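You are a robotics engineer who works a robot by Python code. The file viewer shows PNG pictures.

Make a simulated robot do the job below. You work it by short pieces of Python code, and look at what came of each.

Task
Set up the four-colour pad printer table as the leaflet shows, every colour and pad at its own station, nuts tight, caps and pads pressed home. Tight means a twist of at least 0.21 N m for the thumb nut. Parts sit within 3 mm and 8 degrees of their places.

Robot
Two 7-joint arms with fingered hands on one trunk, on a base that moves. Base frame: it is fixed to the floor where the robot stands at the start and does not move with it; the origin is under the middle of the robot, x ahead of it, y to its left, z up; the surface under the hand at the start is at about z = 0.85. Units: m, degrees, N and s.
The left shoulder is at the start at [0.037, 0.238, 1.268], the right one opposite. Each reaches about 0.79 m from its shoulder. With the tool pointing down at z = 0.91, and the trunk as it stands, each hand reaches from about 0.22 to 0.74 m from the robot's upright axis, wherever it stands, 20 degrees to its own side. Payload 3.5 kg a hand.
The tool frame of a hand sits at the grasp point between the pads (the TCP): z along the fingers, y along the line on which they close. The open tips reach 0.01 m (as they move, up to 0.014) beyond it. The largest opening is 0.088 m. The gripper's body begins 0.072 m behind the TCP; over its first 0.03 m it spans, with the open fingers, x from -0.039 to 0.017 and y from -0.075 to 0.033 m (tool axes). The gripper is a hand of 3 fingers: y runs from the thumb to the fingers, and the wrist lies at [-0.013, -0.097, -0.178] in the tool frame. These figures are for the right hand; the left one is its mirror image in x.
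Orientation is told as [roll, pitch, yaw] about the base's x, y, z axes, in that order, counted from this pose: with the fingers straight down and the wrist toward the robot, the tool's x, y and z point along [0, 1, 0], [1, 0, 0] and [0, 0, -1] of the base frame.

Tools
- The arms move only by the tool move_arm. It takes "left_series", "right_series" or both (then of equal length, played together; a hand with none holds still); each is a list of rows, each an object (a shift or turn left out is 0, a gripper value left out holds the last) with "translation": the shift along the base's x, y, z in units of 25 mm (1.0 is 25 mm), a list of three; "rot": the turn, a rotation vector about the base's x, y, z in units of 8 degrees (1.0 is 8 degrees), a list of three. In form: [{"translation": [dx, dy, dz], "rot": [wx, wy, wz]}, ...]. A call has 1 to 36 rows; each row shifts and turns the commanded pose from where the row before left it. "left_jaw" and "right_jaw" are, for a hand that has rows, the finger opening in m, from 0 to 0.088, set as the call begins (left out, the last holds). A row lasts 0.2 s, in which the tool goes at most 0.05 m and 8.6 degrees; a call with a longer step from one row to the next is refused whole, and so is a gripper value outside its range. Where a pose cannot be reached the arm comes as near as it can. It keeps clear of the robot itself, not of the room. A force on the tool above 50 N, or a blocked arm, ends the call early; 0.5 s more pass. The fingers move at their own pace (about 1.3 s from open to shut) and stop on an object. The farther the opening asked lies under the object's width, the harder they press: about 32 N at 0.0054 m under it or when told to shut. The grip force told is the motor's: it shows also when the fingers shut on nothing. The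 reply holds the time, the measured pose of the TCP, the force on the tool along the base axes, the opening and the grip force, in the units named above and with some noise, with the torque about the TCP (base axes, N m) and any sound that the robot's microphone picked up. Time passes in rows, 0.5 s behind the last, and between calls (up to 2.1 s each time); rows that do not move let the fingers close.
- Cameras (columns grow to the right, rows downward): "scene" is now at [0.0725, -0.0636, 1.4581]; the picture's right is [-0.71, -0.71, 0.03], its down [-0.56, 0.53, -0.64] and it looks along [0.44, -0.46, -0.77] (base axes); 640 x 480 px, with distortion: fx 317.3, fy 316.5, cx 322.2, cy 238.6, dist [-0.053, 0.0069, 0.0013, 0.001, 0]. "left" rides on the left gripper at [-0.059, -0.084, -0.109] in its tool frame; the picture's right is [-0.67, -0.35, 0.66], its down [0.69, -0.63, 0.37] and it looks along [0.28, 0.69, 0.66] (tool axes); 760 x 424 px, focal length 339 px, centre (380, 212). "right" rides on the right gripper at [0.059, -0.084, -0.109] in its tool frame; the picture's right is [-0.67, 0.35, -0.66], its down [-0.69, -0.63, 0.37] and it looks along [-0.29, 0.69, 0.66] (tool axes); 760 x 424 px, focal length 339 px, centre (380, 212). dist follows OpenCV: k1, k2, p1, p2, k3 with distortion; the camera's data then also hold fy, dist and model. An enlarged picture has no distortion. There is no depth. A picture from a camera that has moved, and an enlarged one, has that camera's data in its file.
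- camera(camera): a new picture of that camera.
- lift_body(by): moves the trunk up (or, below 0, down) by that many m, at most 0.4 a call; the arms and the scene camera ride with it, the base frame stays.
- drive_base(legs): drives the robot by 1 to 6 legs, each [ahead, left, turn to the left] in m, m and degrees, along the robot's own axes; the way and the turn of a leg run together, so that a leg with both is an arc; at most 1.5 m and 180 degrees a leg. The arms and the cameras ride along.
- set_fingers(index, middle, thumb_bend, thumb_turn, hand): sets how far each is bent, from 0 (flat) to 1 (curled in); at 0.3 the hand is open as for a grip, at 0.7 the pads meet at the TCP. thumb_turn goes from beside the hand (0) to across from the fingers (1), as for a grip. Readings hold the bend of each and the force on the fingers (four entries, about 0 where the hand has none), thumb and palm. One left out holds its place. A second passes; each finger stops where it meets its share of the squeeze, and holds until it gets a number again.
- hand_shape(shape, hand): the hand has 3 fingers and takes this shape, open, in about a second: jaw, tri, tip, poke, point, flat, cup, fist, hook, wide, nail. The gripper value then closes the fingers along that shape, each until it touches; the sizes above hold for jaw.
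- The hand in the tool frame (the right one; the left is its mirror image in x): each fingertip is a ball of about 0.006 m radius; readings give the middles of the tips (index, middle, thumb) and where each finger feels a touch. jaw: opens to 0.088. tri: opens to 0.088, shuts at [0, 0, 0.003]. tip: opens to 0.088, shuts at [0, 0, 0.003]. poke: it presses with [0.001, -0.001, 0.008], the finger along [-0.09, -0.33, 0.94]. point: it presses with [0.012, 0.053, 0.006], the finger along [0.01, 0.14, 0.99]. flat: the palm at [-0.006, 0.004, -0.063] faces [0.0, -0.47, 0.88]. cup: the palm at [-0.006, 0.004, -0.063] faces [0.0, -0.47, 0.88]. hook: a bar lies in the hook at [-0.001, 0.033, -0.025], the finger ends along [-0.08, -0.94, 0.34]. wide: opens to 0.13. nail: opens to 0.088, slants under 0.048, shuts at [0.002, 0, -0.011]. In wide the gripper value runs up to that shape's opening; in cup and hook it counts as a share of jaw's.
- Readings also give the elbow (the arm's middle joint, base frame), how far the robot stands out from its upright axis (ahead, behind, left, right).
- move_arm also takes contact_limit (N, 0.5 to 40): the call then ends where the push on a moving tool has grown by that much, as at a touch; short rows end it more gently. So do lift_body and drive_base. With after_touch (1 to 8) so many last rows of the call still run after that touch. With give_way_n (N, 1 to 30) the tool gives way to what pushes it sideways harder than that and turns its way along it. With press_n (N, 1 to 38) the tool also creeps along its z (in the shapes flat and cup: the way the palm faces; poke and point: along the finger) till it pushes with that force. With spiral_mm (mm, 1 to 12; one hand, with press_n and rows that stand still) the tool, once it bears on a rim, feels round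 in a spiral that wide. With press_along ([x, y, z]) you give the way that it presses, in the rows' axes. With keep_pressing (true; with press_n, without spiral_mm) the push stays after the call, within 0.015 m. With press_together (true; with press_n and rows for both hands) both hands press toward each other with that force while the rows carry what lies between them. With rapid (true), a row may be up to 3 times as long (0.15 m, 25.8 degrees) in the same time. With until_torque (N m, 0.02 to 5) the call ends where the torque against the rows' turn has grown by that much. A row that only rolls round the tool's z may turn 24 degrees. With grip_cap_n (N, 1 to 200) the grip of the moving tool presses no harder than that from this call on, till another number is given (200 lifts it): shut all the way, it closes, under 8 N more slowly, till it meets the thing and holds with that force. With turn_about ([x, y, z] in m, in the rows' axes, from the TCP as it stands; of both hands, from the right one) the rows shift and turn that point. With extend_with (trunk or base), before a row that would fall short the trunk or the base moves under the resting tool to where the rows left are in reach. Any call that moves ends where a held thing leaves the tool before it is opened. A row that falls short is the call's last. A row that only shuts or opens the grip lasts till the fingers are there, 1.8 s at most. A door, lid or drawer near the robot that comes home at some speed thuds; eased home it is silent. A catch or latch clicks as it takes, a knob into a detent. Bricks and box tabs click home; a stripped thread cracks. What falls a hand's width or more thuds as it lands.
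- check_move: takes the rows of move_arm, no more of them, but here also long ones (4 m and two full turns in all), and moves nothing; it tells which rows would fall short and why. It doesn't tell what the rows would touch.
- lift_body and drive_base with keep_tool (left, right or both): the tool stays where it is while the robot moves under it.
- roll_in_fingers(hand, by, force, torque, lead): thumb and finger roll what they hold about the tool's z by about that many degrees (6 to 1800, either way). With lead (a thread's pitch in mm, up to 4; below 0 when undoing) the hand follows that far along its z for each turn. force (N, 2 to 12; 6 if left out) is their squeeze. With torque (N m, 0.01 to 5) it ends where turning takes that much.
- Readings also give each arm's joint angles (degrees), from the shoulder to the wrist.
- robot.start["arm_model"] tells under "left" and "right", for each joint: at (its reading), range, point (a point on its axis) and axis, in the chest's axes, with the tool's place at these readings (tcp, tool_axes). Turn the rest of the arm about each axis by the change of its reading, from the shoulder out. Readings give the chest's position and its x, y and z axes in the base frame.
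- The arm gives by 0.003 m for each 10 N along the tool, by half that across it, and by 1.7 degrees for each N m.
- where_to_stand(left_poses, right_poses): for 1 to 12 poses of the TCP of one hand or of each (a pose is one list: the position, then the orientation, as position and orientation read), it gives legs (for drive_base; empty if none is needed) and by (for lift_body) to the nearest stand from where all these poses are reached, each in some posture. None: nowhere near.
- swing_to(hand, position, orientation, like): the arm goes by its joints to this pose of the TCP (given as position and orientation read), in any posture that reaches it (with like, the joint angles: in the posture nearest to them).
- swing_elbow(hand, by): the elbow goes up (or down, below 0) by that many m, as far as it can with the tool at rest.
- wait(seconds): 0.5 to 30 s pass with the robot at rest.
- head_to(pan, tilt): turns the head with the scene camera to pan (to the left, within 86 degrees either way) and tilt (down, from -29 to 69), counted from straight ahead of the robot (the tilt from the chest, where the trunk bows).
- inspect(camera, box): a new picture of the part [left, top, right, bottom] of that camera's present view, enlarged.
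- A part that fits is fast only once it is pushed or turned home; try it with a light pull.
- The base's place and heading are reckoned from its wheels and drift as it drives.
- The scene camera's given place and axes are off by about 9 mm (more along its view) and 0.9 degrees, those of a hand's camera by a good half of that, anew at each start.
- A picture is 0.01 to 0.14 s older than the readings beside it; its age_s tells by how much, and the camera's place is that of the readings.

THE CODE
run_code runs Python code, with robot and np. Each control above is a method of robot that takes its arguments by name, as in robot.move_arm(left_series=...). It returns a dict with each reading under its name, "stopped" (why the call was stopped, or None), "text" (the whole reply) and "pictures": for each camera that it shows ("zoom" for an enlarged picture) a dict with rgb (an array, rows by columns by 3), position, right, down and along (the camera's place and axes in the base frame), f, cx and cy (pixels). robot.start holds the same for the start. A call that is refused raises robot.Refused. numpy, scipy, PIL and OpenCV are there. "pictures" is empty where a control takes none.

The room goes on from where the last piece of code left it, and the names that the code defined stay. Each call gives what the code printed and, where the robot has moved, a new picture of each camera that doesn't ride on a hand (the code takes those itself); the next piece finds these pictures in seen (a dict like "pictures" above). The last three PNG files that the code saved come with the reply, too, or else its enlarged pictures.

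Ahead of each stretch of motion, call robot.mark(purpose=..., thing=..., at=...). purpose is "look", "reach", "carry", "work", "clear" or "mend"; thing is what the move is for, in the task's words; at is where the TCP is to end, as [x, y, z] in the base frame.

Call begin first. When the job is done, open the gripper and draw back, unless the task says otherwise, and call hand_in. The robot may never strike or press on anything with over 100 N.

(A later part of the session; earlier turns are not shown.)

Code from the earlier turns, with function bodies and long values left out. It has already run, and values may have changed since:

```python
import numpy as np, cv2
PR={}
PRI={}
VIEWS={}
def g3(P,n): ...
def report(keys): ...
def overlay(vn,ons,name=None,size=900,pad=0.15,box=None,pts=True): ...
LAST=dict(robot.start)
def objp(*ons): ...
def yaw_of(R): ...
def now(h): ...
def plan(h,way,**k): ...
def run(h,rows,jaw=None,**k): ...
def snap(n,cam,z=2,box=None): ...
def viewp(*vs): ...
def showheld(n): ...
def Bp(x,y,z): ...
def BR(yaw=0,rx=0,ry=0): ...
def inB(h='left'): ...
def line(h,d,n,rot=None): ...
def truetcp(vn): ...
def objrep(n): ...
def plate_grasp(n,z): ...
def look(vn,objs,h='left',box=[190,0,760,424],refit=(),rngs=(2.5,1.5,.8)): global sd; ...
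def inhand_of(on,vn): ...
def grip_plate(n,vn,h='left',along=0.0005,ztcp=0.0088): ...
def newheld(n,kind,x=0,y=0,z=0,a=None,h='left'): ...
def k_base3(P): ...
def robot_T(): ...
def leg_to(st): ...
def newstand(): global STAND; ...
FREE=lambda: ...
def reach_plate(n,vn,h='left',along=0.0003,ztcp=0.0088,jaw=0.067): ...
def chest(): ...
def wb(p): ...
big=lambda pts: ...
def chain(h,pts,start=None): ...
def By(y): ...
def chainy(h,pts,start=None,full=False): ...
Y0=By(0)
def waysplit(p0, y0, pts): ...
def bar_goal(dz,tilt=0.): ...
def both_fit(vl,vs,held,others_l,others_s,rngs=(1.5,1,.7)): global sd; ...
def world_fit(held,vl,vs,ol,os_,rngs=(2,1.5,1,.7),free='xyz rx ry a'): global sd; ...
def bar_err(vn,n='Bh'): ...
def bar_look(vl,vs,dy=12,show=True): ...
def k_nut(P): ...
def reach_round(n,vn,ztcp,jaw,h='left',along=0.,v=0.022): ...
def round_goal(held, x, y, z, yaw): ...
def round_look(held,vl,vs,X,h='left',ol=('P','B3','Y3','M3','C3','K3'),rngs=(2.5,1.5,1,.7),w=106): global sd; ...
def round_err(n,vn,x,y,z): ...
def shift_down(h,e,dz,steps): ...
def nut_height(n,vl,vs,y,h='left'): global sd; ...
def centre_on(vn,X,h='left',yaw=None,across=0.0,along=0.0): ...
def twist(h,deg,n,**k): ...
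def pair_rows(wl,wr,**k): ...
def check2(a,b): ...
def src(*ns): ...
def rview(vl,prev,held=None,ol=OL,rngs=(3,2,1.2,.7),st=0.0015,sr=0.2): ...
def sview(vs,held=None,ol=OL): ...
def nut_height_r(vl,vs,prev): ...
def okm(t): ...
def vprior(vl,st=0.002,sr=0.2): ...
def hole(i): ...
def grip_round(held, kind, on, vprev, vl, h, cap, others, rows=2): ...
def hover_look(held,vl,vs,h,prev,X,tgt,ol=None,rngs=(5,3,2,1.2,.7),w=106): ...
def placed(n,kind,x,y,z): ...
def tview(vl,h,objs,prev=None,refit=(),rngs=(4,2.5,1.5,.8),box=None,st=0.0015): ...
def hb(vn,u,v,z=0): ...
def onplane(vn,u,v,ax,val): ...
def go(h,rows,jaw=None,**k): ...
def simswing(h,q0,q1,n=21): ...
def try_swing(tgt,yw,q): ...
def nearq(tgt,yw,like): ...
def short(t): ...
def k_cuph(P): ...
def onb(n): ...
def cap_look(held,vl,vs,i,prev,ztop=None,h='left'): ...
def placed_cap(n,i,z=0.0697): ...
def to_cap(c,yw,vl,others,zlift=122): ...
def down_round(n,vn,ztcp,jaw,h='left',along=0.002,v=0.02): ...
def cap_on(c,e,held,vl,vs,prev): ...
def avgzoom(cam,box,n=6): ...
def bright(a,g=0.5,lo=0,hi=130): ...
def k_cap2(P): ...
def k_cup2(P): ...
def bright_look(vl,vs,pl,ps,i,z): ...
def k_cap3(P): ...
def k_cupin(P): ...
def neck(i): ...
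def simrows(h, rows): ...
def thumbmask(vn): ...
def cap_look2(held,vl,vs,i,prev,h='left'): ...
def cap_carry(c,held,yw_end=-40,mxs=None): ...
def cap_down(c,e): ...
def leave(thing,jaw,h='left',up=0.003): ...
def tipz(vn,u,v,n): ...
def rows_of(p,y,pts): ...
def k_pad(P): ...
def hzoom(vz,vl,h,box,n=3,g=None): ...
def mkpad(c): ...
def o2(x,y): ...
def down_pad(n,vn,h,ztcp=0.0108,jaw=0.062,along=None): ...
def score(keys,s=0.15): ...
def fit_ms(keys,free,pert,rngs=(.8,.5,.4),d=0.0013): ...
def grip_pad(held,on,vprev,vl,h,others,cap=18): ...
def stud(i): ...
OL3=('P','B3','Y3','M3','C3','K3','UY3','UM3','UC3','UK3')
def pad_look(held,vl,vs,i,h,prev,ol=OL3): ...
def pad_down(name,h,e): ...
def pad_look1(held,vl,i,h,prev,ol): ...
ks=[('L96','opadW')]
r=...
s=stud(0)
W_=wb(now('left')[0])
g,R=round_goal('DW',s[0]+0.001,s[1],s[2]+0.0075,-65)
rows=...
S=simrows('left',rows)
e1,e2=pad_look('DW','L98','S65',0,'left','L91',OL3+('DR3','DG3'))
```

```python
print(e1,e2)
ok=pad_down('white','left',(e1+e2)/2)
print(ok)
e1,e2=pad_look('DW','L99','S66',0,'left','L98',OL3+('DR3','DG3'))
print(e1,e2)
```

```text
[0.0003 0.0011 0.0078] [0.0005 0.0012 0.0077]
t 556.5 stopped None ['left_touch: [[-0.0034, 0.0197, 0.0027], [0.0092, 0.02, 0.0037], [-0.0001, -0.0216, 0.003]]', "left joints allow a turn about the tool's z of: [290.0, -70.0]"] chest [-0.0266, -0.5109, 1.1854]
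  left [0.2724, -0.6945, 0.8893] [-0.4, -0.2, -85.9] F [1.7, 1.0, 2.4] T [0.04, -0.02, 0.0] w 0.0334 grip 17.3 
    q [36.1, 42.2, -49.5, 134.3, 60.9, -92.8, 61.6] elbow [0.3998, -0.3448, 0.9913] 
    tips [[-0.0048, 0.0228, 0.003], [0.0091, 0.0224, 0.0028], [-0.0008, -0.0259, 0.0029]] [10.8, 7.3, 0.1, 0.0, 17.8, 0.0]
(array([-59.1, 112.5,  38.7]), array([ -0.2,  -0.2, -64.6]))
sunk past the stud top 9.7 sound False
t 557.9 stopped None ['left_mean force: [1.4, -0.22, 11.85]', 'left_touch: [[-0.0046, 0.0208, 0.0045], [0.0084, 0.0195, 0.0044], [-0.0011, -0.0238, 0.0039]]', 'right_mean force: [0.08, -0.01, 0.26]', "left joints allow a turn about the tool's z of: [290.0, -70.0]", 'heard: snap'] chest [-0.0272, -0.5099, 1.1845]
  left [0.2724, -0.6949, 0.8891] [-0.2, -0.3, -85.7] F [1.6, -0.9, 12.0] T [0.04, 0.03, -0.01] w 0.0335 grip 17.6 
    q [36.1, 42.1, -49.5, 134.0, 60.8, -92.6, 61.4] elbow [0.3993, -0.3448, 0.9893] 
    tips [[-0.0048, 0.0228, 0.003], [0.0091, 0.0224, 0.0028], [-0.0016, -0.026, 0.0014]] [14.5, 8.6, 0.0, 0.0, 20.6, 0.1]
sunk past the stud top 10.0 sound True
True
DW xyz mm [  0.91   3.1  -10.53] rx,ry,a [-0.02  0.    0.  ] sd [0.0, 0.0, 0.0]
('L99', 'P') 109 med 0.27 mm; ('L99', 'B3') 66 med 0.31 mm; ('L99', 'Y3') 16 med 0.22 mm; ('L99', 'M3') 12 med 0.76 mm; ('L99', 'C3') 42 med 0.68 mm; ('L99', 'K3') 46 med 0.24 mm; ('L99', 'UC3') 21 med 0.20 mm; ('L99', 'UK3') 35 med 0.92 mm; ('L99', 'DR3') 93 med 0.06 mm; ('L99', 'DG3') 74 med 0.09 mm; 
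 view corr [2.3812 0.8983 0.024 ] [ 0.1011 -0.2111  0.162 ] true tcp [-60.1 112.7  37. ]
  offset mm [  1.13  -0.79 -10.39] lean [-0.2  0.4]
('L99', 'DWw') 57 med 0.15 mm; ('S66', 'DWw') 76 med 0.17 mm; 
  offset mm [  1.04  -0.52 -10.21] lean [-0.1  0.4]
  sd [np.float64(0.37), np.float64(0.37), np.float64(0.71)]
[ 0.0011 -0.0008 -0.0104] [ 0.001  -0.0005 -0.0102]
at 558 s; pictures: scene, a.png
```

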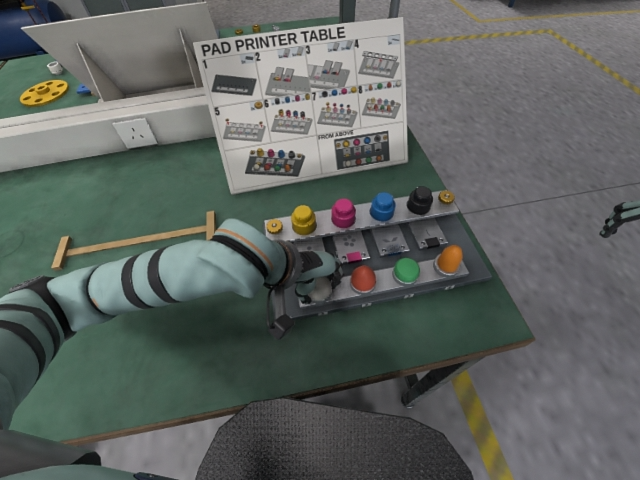

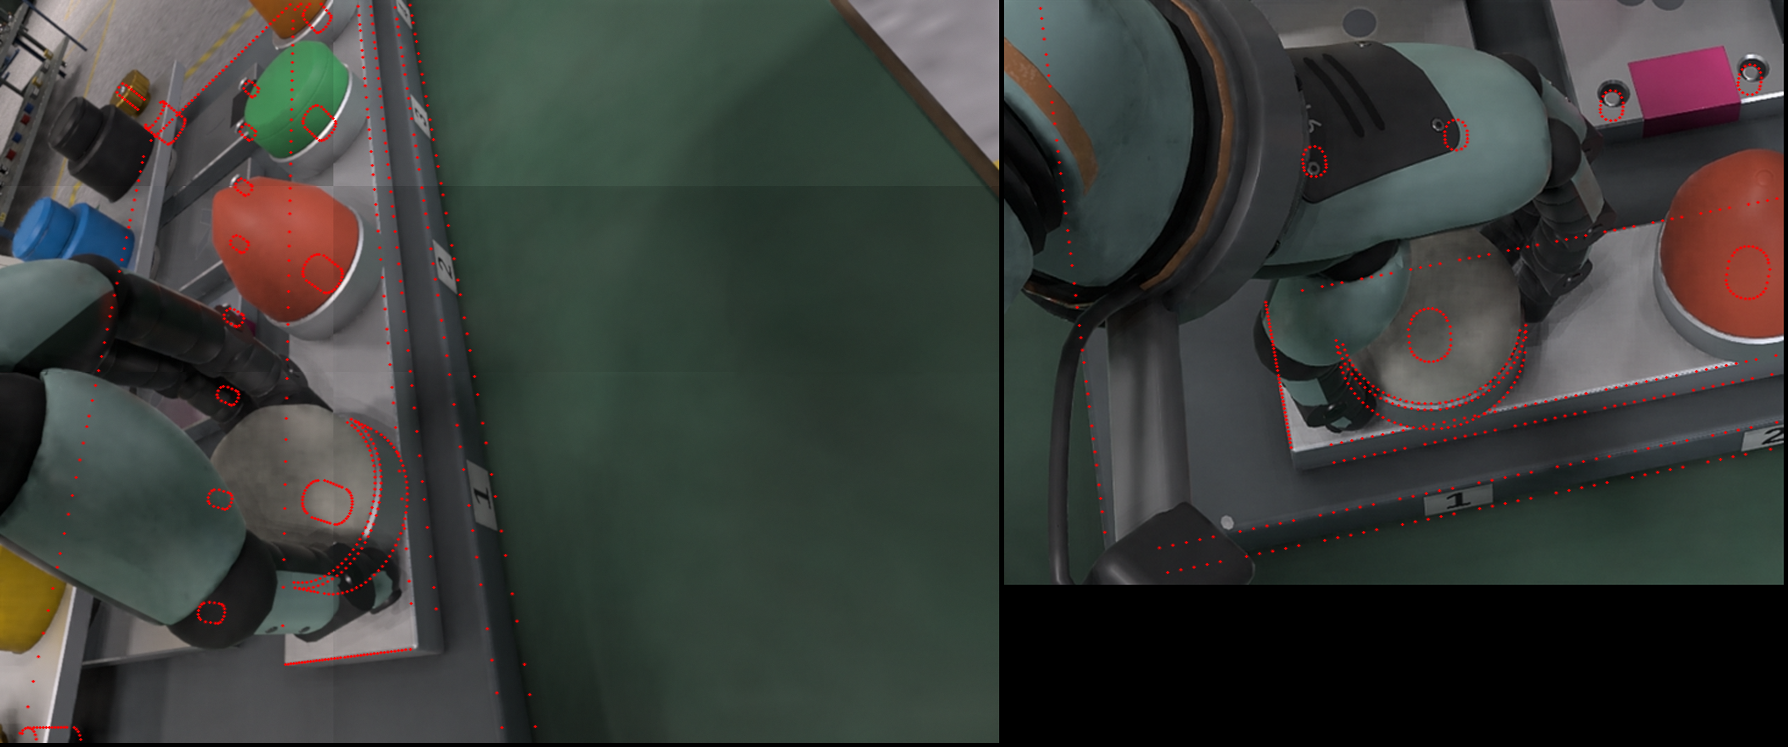

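```python
import inspect as _i
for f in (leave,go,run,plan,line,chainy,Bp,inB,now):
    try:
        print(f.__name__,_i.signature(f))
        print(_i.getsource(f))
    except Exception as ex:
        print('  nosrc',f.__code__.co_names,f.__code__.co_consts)
print(BR if np.size(BR)<20 else '',Y0)
```

```text
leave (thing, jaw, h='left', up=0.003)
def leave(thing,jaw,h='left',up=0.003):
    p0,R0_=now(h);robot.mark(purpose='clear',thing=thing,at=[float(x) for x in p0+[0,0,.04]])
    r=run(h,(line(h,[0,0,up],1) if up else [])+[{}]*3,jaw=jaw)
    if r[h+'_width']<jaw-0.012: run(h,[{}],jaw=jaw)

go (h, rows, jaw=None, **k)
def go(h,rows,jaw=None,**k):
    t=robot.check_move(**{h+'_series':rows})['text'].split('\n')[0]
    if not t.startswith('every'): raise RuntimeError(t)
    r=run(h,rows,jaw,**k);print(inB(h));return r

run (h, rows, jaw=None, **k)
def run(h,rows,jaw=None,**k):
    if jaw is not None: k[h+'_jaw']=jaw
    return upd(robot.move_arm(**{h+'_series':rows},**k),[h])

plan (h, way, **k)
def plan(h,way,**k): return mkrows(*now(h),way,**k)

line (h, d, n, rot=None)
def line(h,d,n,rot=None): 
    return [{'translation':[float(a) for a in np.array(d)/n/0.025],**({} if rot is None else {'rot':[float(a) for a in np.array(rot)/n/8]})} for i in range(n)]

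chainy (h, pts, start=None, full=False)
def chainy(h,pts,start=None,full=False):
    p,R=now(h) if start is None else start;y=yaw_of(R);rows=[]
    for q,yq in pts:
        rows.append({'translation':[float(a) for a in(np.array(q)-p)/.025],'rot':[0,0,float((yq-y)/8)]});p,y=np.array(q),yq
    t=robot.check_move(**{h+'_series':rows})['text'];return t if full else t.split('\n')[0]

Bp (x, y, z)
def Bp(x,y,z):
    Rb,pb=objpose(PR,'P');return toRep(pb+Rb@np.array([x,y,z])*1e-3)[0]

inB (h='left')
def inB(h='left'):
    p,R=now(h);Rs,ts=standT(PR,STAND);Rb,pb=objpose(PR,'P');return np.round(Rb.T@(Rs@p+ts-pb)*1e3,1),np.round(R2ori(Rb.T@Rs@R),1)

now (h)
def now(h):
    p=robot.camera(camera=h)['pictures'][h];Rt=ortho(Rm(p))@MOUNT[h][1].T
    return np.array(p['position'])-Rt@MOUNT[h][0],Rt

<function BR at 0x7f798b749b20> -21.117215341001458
at 558 s; pictures: none, as the robot has not moved
```

```python
p,R=now('left');y=yaw_of(R);print(p,y,inB('left'))
for tgt,dy in (((-20,420,150),0),((-60,330,150),15),((-80,300,150),20),((-100,260,140),20)):
    print(tgt,dy,chainy('left',[(p+[0,0,.04],y),(p+[0,0,.085],y),((p+[0,0,.085]+Bp(*tgt))/2,y+dy/2),(Bp(*tgt),y+dy)]))
print(Bp(-80,300,150))
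```

```text
[ 0.2737 -0.6948  0.8886] -85.70869626946654 (array([-59. , 112.2,  38.4]), array([ -0.2,  -0.2, -64.6]))
(-20, 420, 150) 0 left hand would fall short: row 3, 4 (row 3: joint 4 at its end (1 is at the shoulder); short by 0.111 m and 0.0 degrees; another posture of the arm reaches the last pose; with extend_with the robot looks for a place from which the rows are in reach)
(-60, 330, 150) 15 left hand would fall short: row 3, 4 (row 3: joint 4 at its end (1 is at the shoulder); short by 0.081 m and 5.0 degrees; the last pose is in reach with the trunk moved by 0.1 m; with extend_with the robot looks for a place from which the rows are in reach)
(-80, 300, 150) 20 left hand would fall short: row 3, 4 (row 3: joint 4 at its end (1 is at the shoulder); short by 0.071 m and 7.0 degrees; the last pose is in reach with the trunk moved by 0.15 m; with extend_with the robot looks for a place from which the rows are in reach)
(-100, 260, 140) 20 left hand would fall short: row 3, 4 (row 3: joint 4 at its end (1 is at the shoulder); short by 0.056 m and 7.0 degrees; the last pose is in reach with the trunk moved by 0.15 m; with extend_with the robot looks for a place from which the rows are in reach)
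[ 0.3218 -0.512   1.0002]
at 558 s; pictures: scene
```

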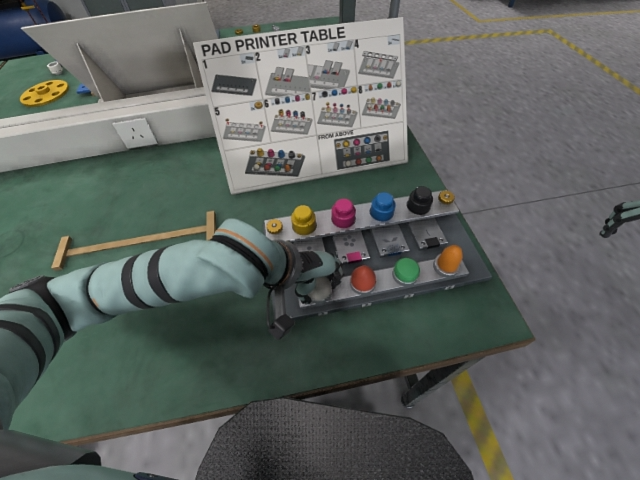

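```python
print(chainy('left',[(p+[0,0,.04],y),(p+[0,0,.07],y),(p+[0,0,.085],y),(p+[0,0,.11],y)]))
for tgt,dy in (((20,250,130),0),((60,280,130),0),((60,280,130),20),((30,280,125),30),((60,320,130),40),((80,300,140),20),((40,260,130),-15),((100,350,130),30),((0,230,125),0)):
    a=p+[0,0,.075];b=Bp(*tgt)
    print(tgt,dy,chainy('left',[(p+[0,0,.04],y),(a,y),(a*.67+b*.33,y+dy/3),(a*.33+b*.67,y+2*dy/3),(b,y+dy)])[:150])
```

```text
every row is in reach
(20, 250, 130) 0 every row is in reach
(60, 280, 130) 0 every row is in reach
(60, 280, 130) 20 every row is in reach
(30, 280, 125) 30 every row is in reach
(60, 320, 130) 40 every row is in reach
(80, 300, 140) 20 every row is in reach
(40, 260, 130) -15 every row is in reach
(100, 350, 130) 30 every row is in reach
(0, 230, 125) 0 every row is in reach
at 558 s; pictures: scene
```

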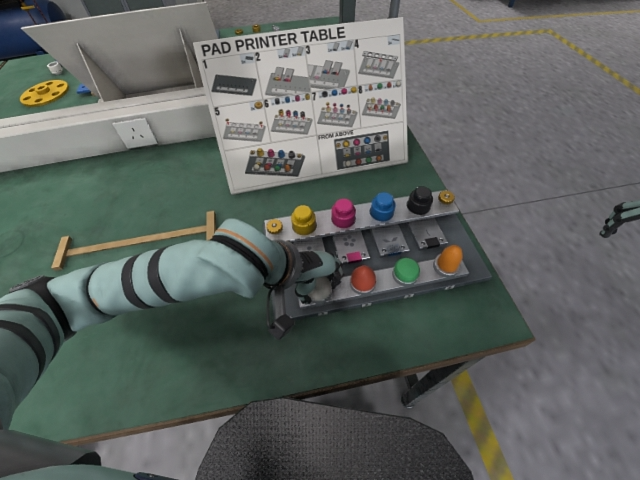

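```python
tgt=Bp(20,275,130)
a=p+[0,0,.08]
chk=chainy('left',[(p+[0,0,.04],y),(a,y),(a*.67+tgt*.33,y+4),(a*.33+tgt*.67,y+8),(tgt,y+12)]);print(chk)
assert chk.startswith('every')
robot.mark(purpose='clear',thing='white pad',at=[float(v) for v in tgt])
r=run('left',line('left',[0,0,0.004],1)+[{}]*3,jaw=0.056)
print(r['left_width'],inB('left'))
```

```text
every row is in reach
t 559.2 stopped None ['left_mean force: [0.05, 0.12, 2.85]', 'left_touch: [-, [0.0058, 0.038, 0.0088], -]', 'right_mean force: [0.33, 0.04, 0.2]', "left joints allow a turn about the tool's z of: [290.0, -70.0]"] chest [-0.0271, -0.5099, 1.185]
  left [0.2731, -0.6948, 0.8886] [-0.4, -0.3, -85.9] F [1.3, 1.0, 2.3] T [-0.05, -0.01, -0.01] w 0.0609 grip 0.1 
    q [36.0, 42.1, -49.6, 134.2, 60.6, -92.6, 61.5] elbow [0.4001, -0.3427, 0.9893] 
    tips [[-0.0048, 0.0379, 0.0026], [0.0095, 0.0378, 0.0026], [0.0, -0.038, 0.0013]] [0.1, 1.9, 0.1, 0.1, 0.1, 0.1]
0.0609 (array([-59.5, 112.4,  37.7]), array([ -0.1,  -0.2, -64.6]))
at 559 s; pictures: scene
```

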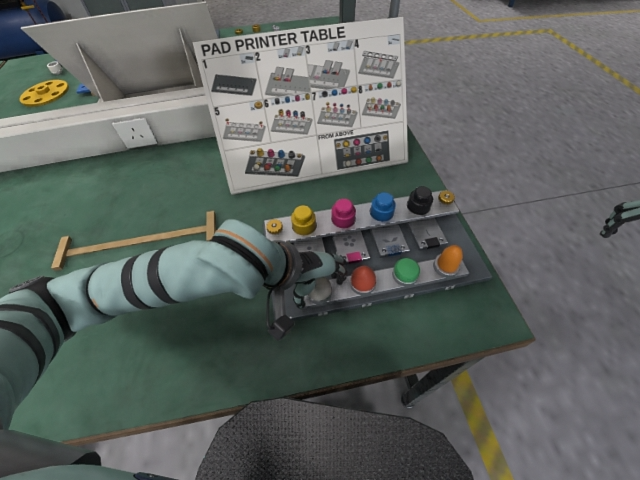

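```python
p,R=now('left');y=yaw_of(R)
rows=plan('left',[(p+[0,0,.092],y),(tgt,y+12)],v=0.035,blend=0.02)
r=go('left',rows)
```

```text
t 562.1 stopped None ["left joints allow a turn about the tool's z of: [130.0, -10.0]"] chest [-0.0278, -0.5098, 1.1843]
  left [0.4079, -0.5716, 0.98] [0.0, -0.1, -74.1] F [-0.2, -0.5, 0.1] T [-0.01, -0.02, -0.05] w 0.0551 grip 0.0 
    q [17.3, 75.4, -10.7, 140.1, 87.9, -79.4, 48.7] elbow [0.402, -0.186, 1.1105] 
    tips [[-0.0055, 0.0345, 0.0026], [0.009, 0.0343, 0.0025], [0.0009, -0.0349, 0.0028]] [0.0, 0.0, 0.0, 0.0, 0.1, 0.1]
(array([ 20.4, 276.3, 129.4]), array([  0.1,  -0.1, -52.7]))
at 562 s; pictures: scene
```

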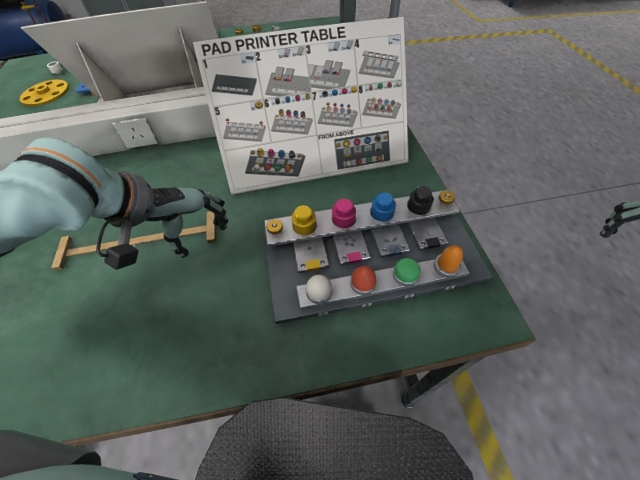

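```python
from PIL import Image
def Z(cam,box): return robot.inspect(camera=cam,box=box)['pictures']['zoom']['rgb']
a1=Z('scene',[255,185,385,290]);a2=Z('scene',[365,175,495,280])
b1=Z('scene',[270,235,390,325]);b2=Z('scene',[375,215,495,305])
def hs(ims):
    h=max(i.shape[0] for i in ims);return np.hstack([np.pad(i,((0,h-i.shape[0]),(0,4),(0,0))) for i in ims])
def vs(ims):
    w=max(i.shape[1] for i in ims);return np.vstack([np.pad(i,((0,4),(0,w-i.shape[1]),(0,0))) for i in ims])
Image.fromarray(vs([hs([a1,a2]),hs([b1,b2])])).resize((1800,1400)).save('fin1.png')
l1=Z('scene',[325,120,410,180]);l2=Z('scene',[235,135,320,195])
Image.fromarray(hs([l2,l1])).save('fin2.png')
lc=robot.camera(camera='left')['pictures']['left']['rgb'];rc=robot.camera(camera='right')['pictures']['right']['rgb']
Image.fromarray(hs([lc,rc])).save('fin3.png')
```

```text
at 562 s; pictures: fin1.png, fin2.png, fin3.png
```

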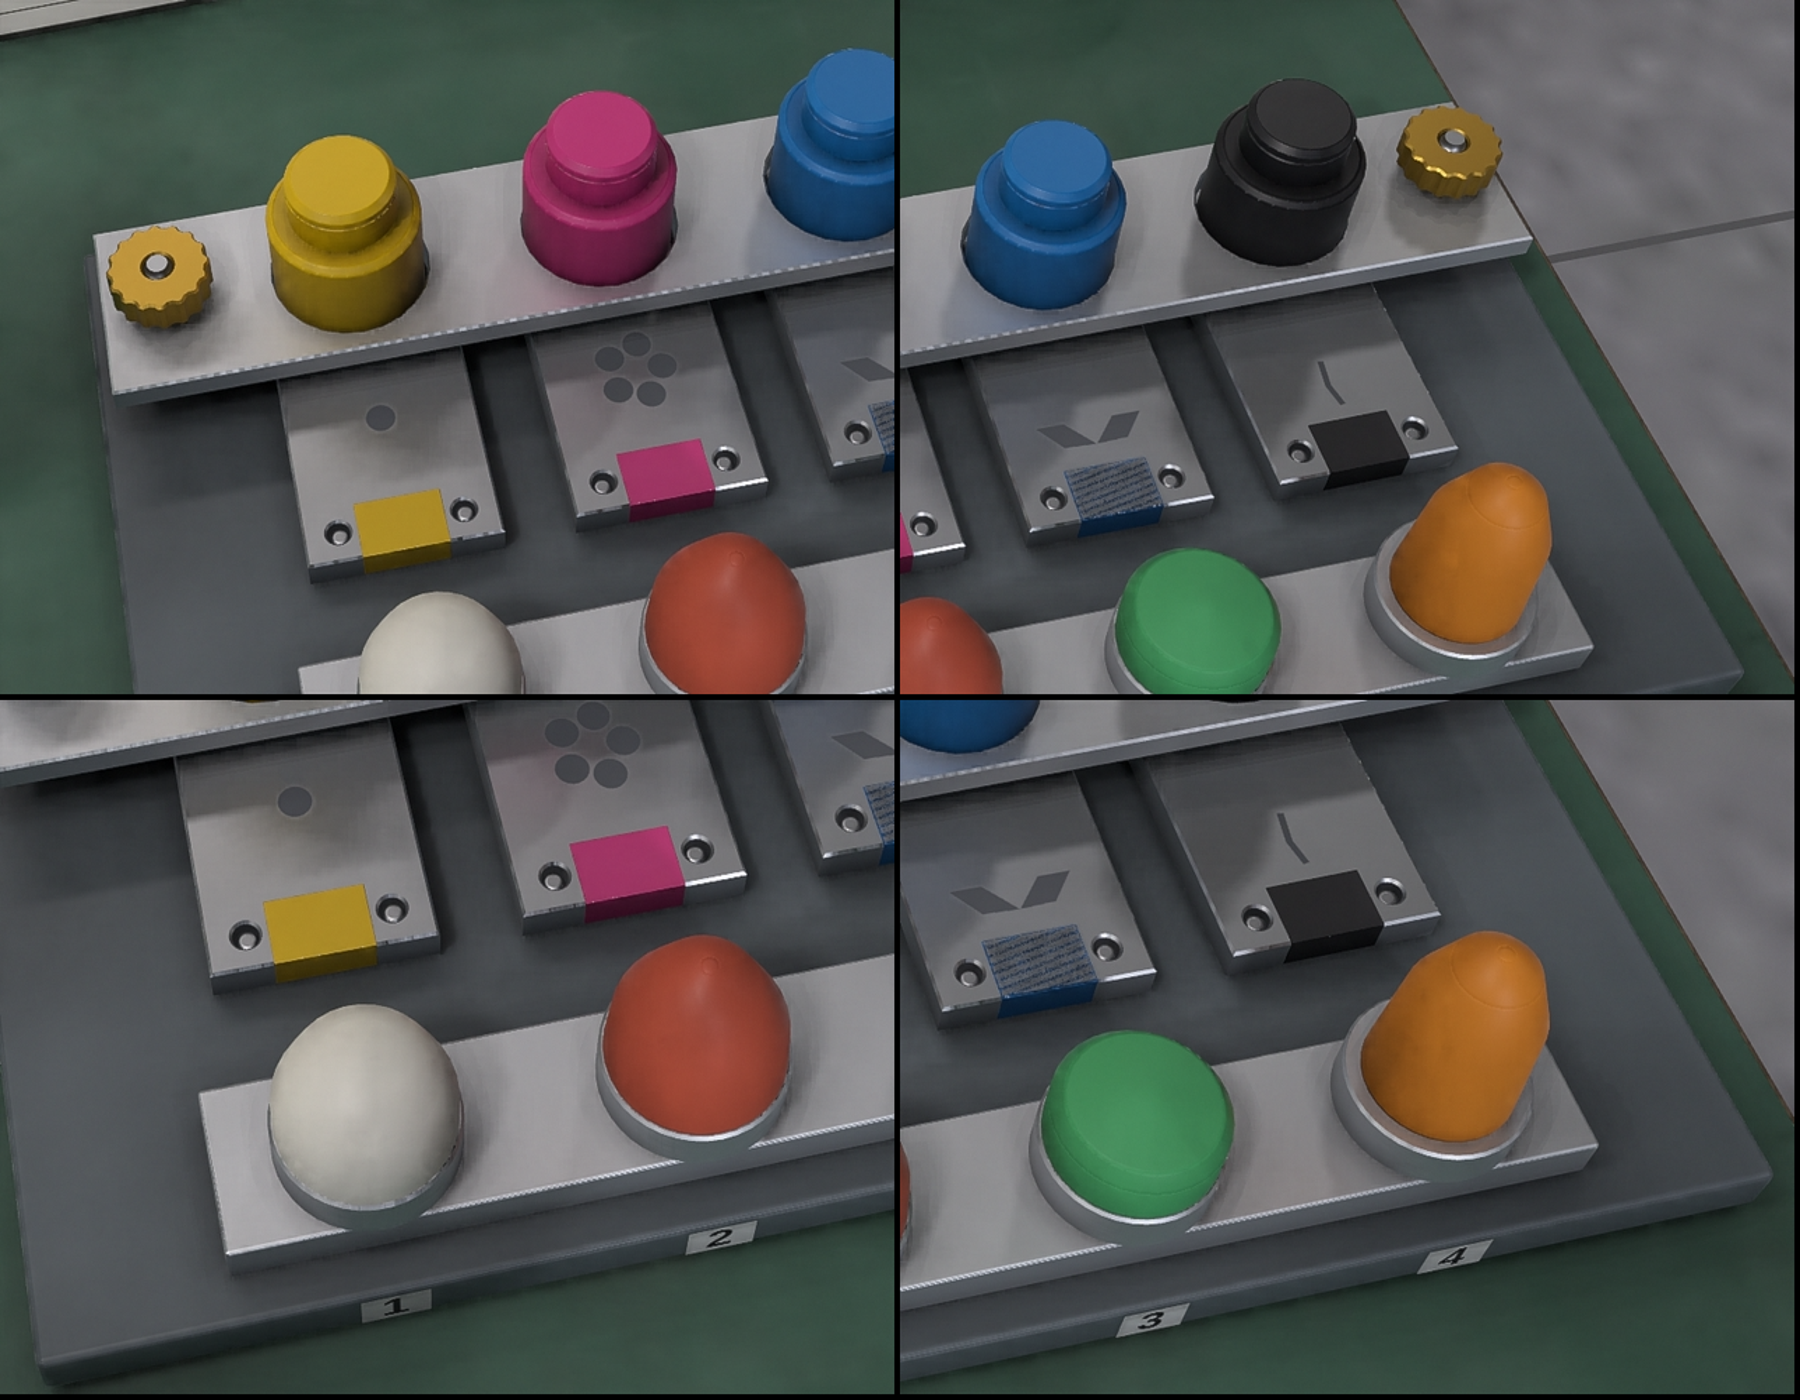

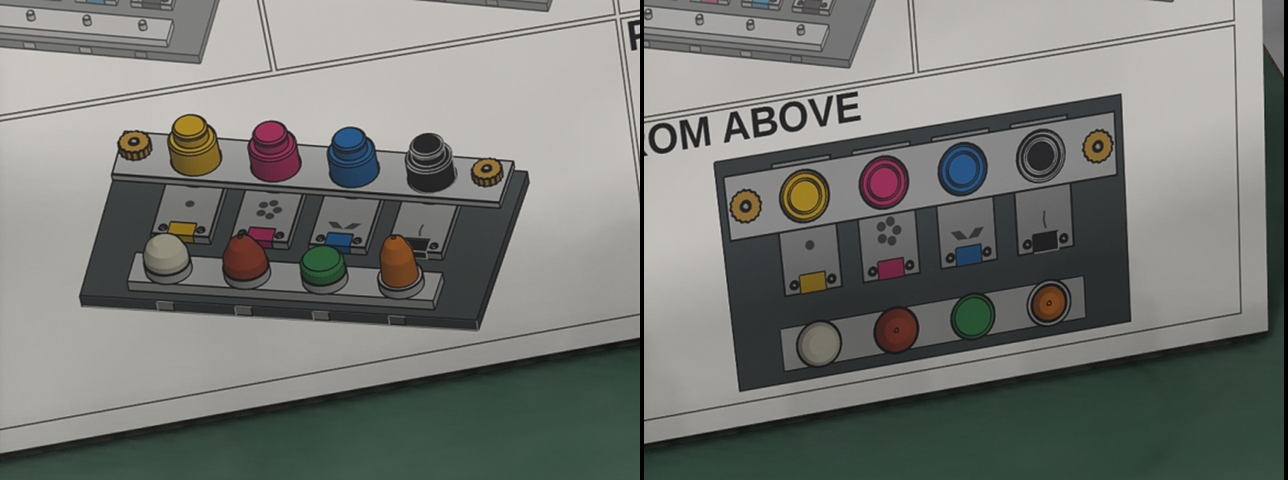

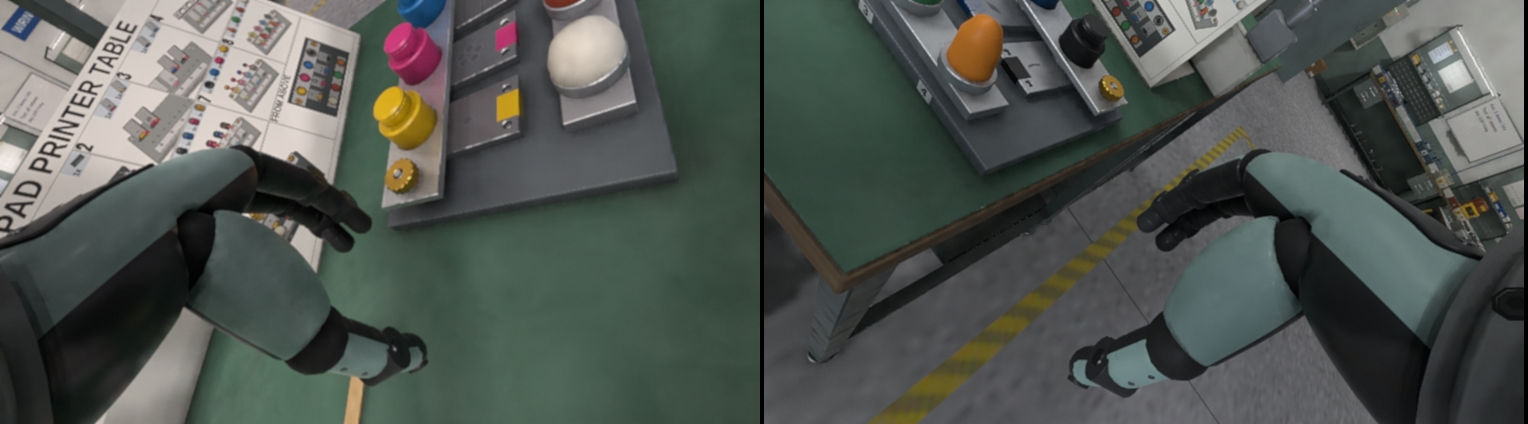

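```python
c1=Z('left',[525,0,665,135]);c2=Z('left',[360,70,500,215])
c3=Z('right',[150,0,290,125]);c4=Z('right',[270,0,390,125])
Image.fromarray(vs([hs([c1,c2]),hs([c3,c4])])).save('fin4.png')
```

```text
at 562 s; pictures: fin4.png
```

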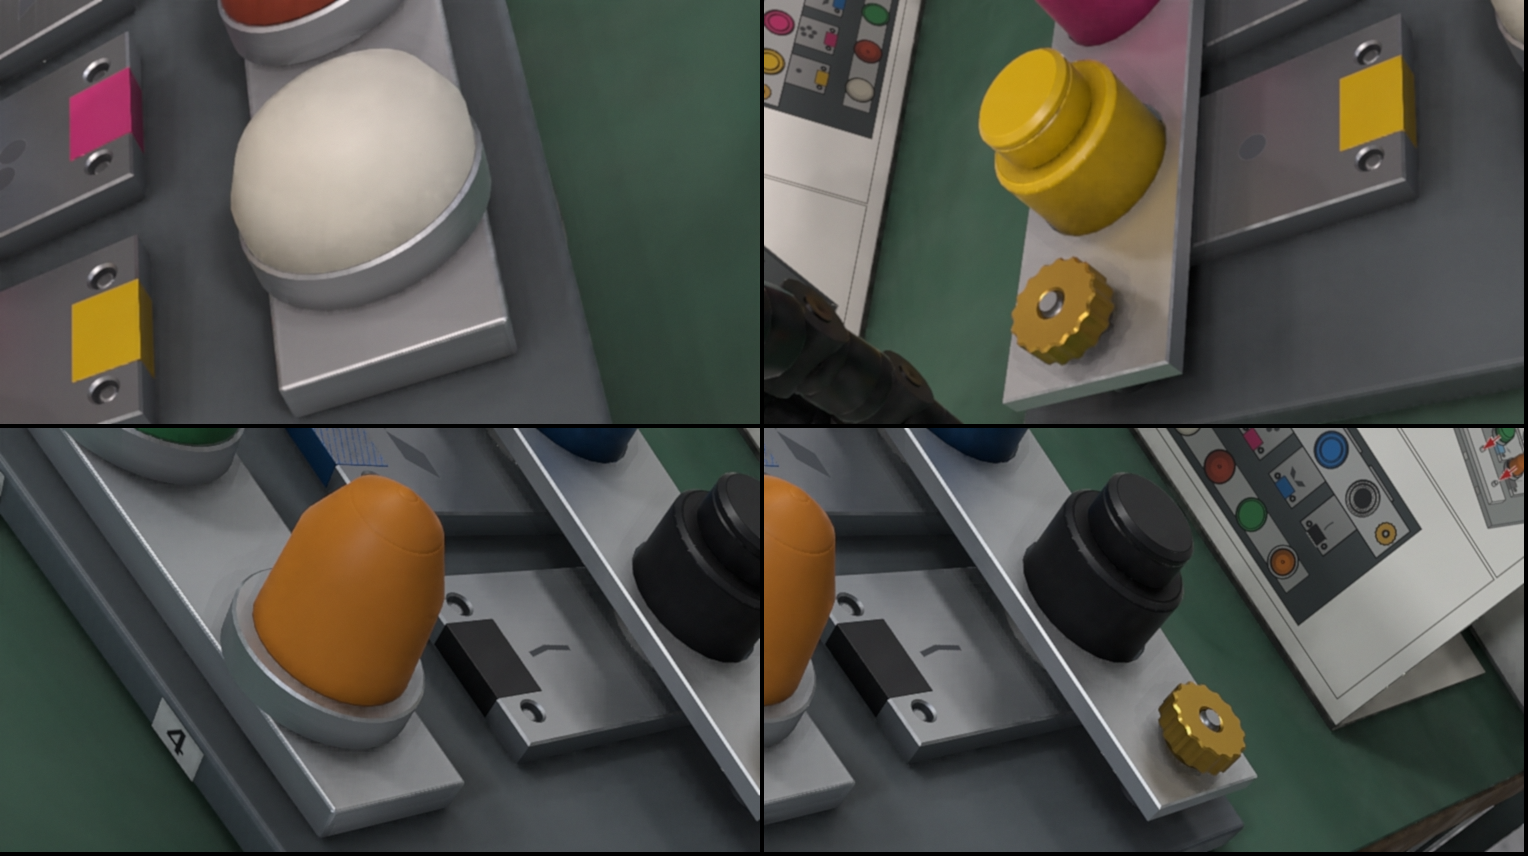

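Request:
hand_in()

```text
Handed in.
```

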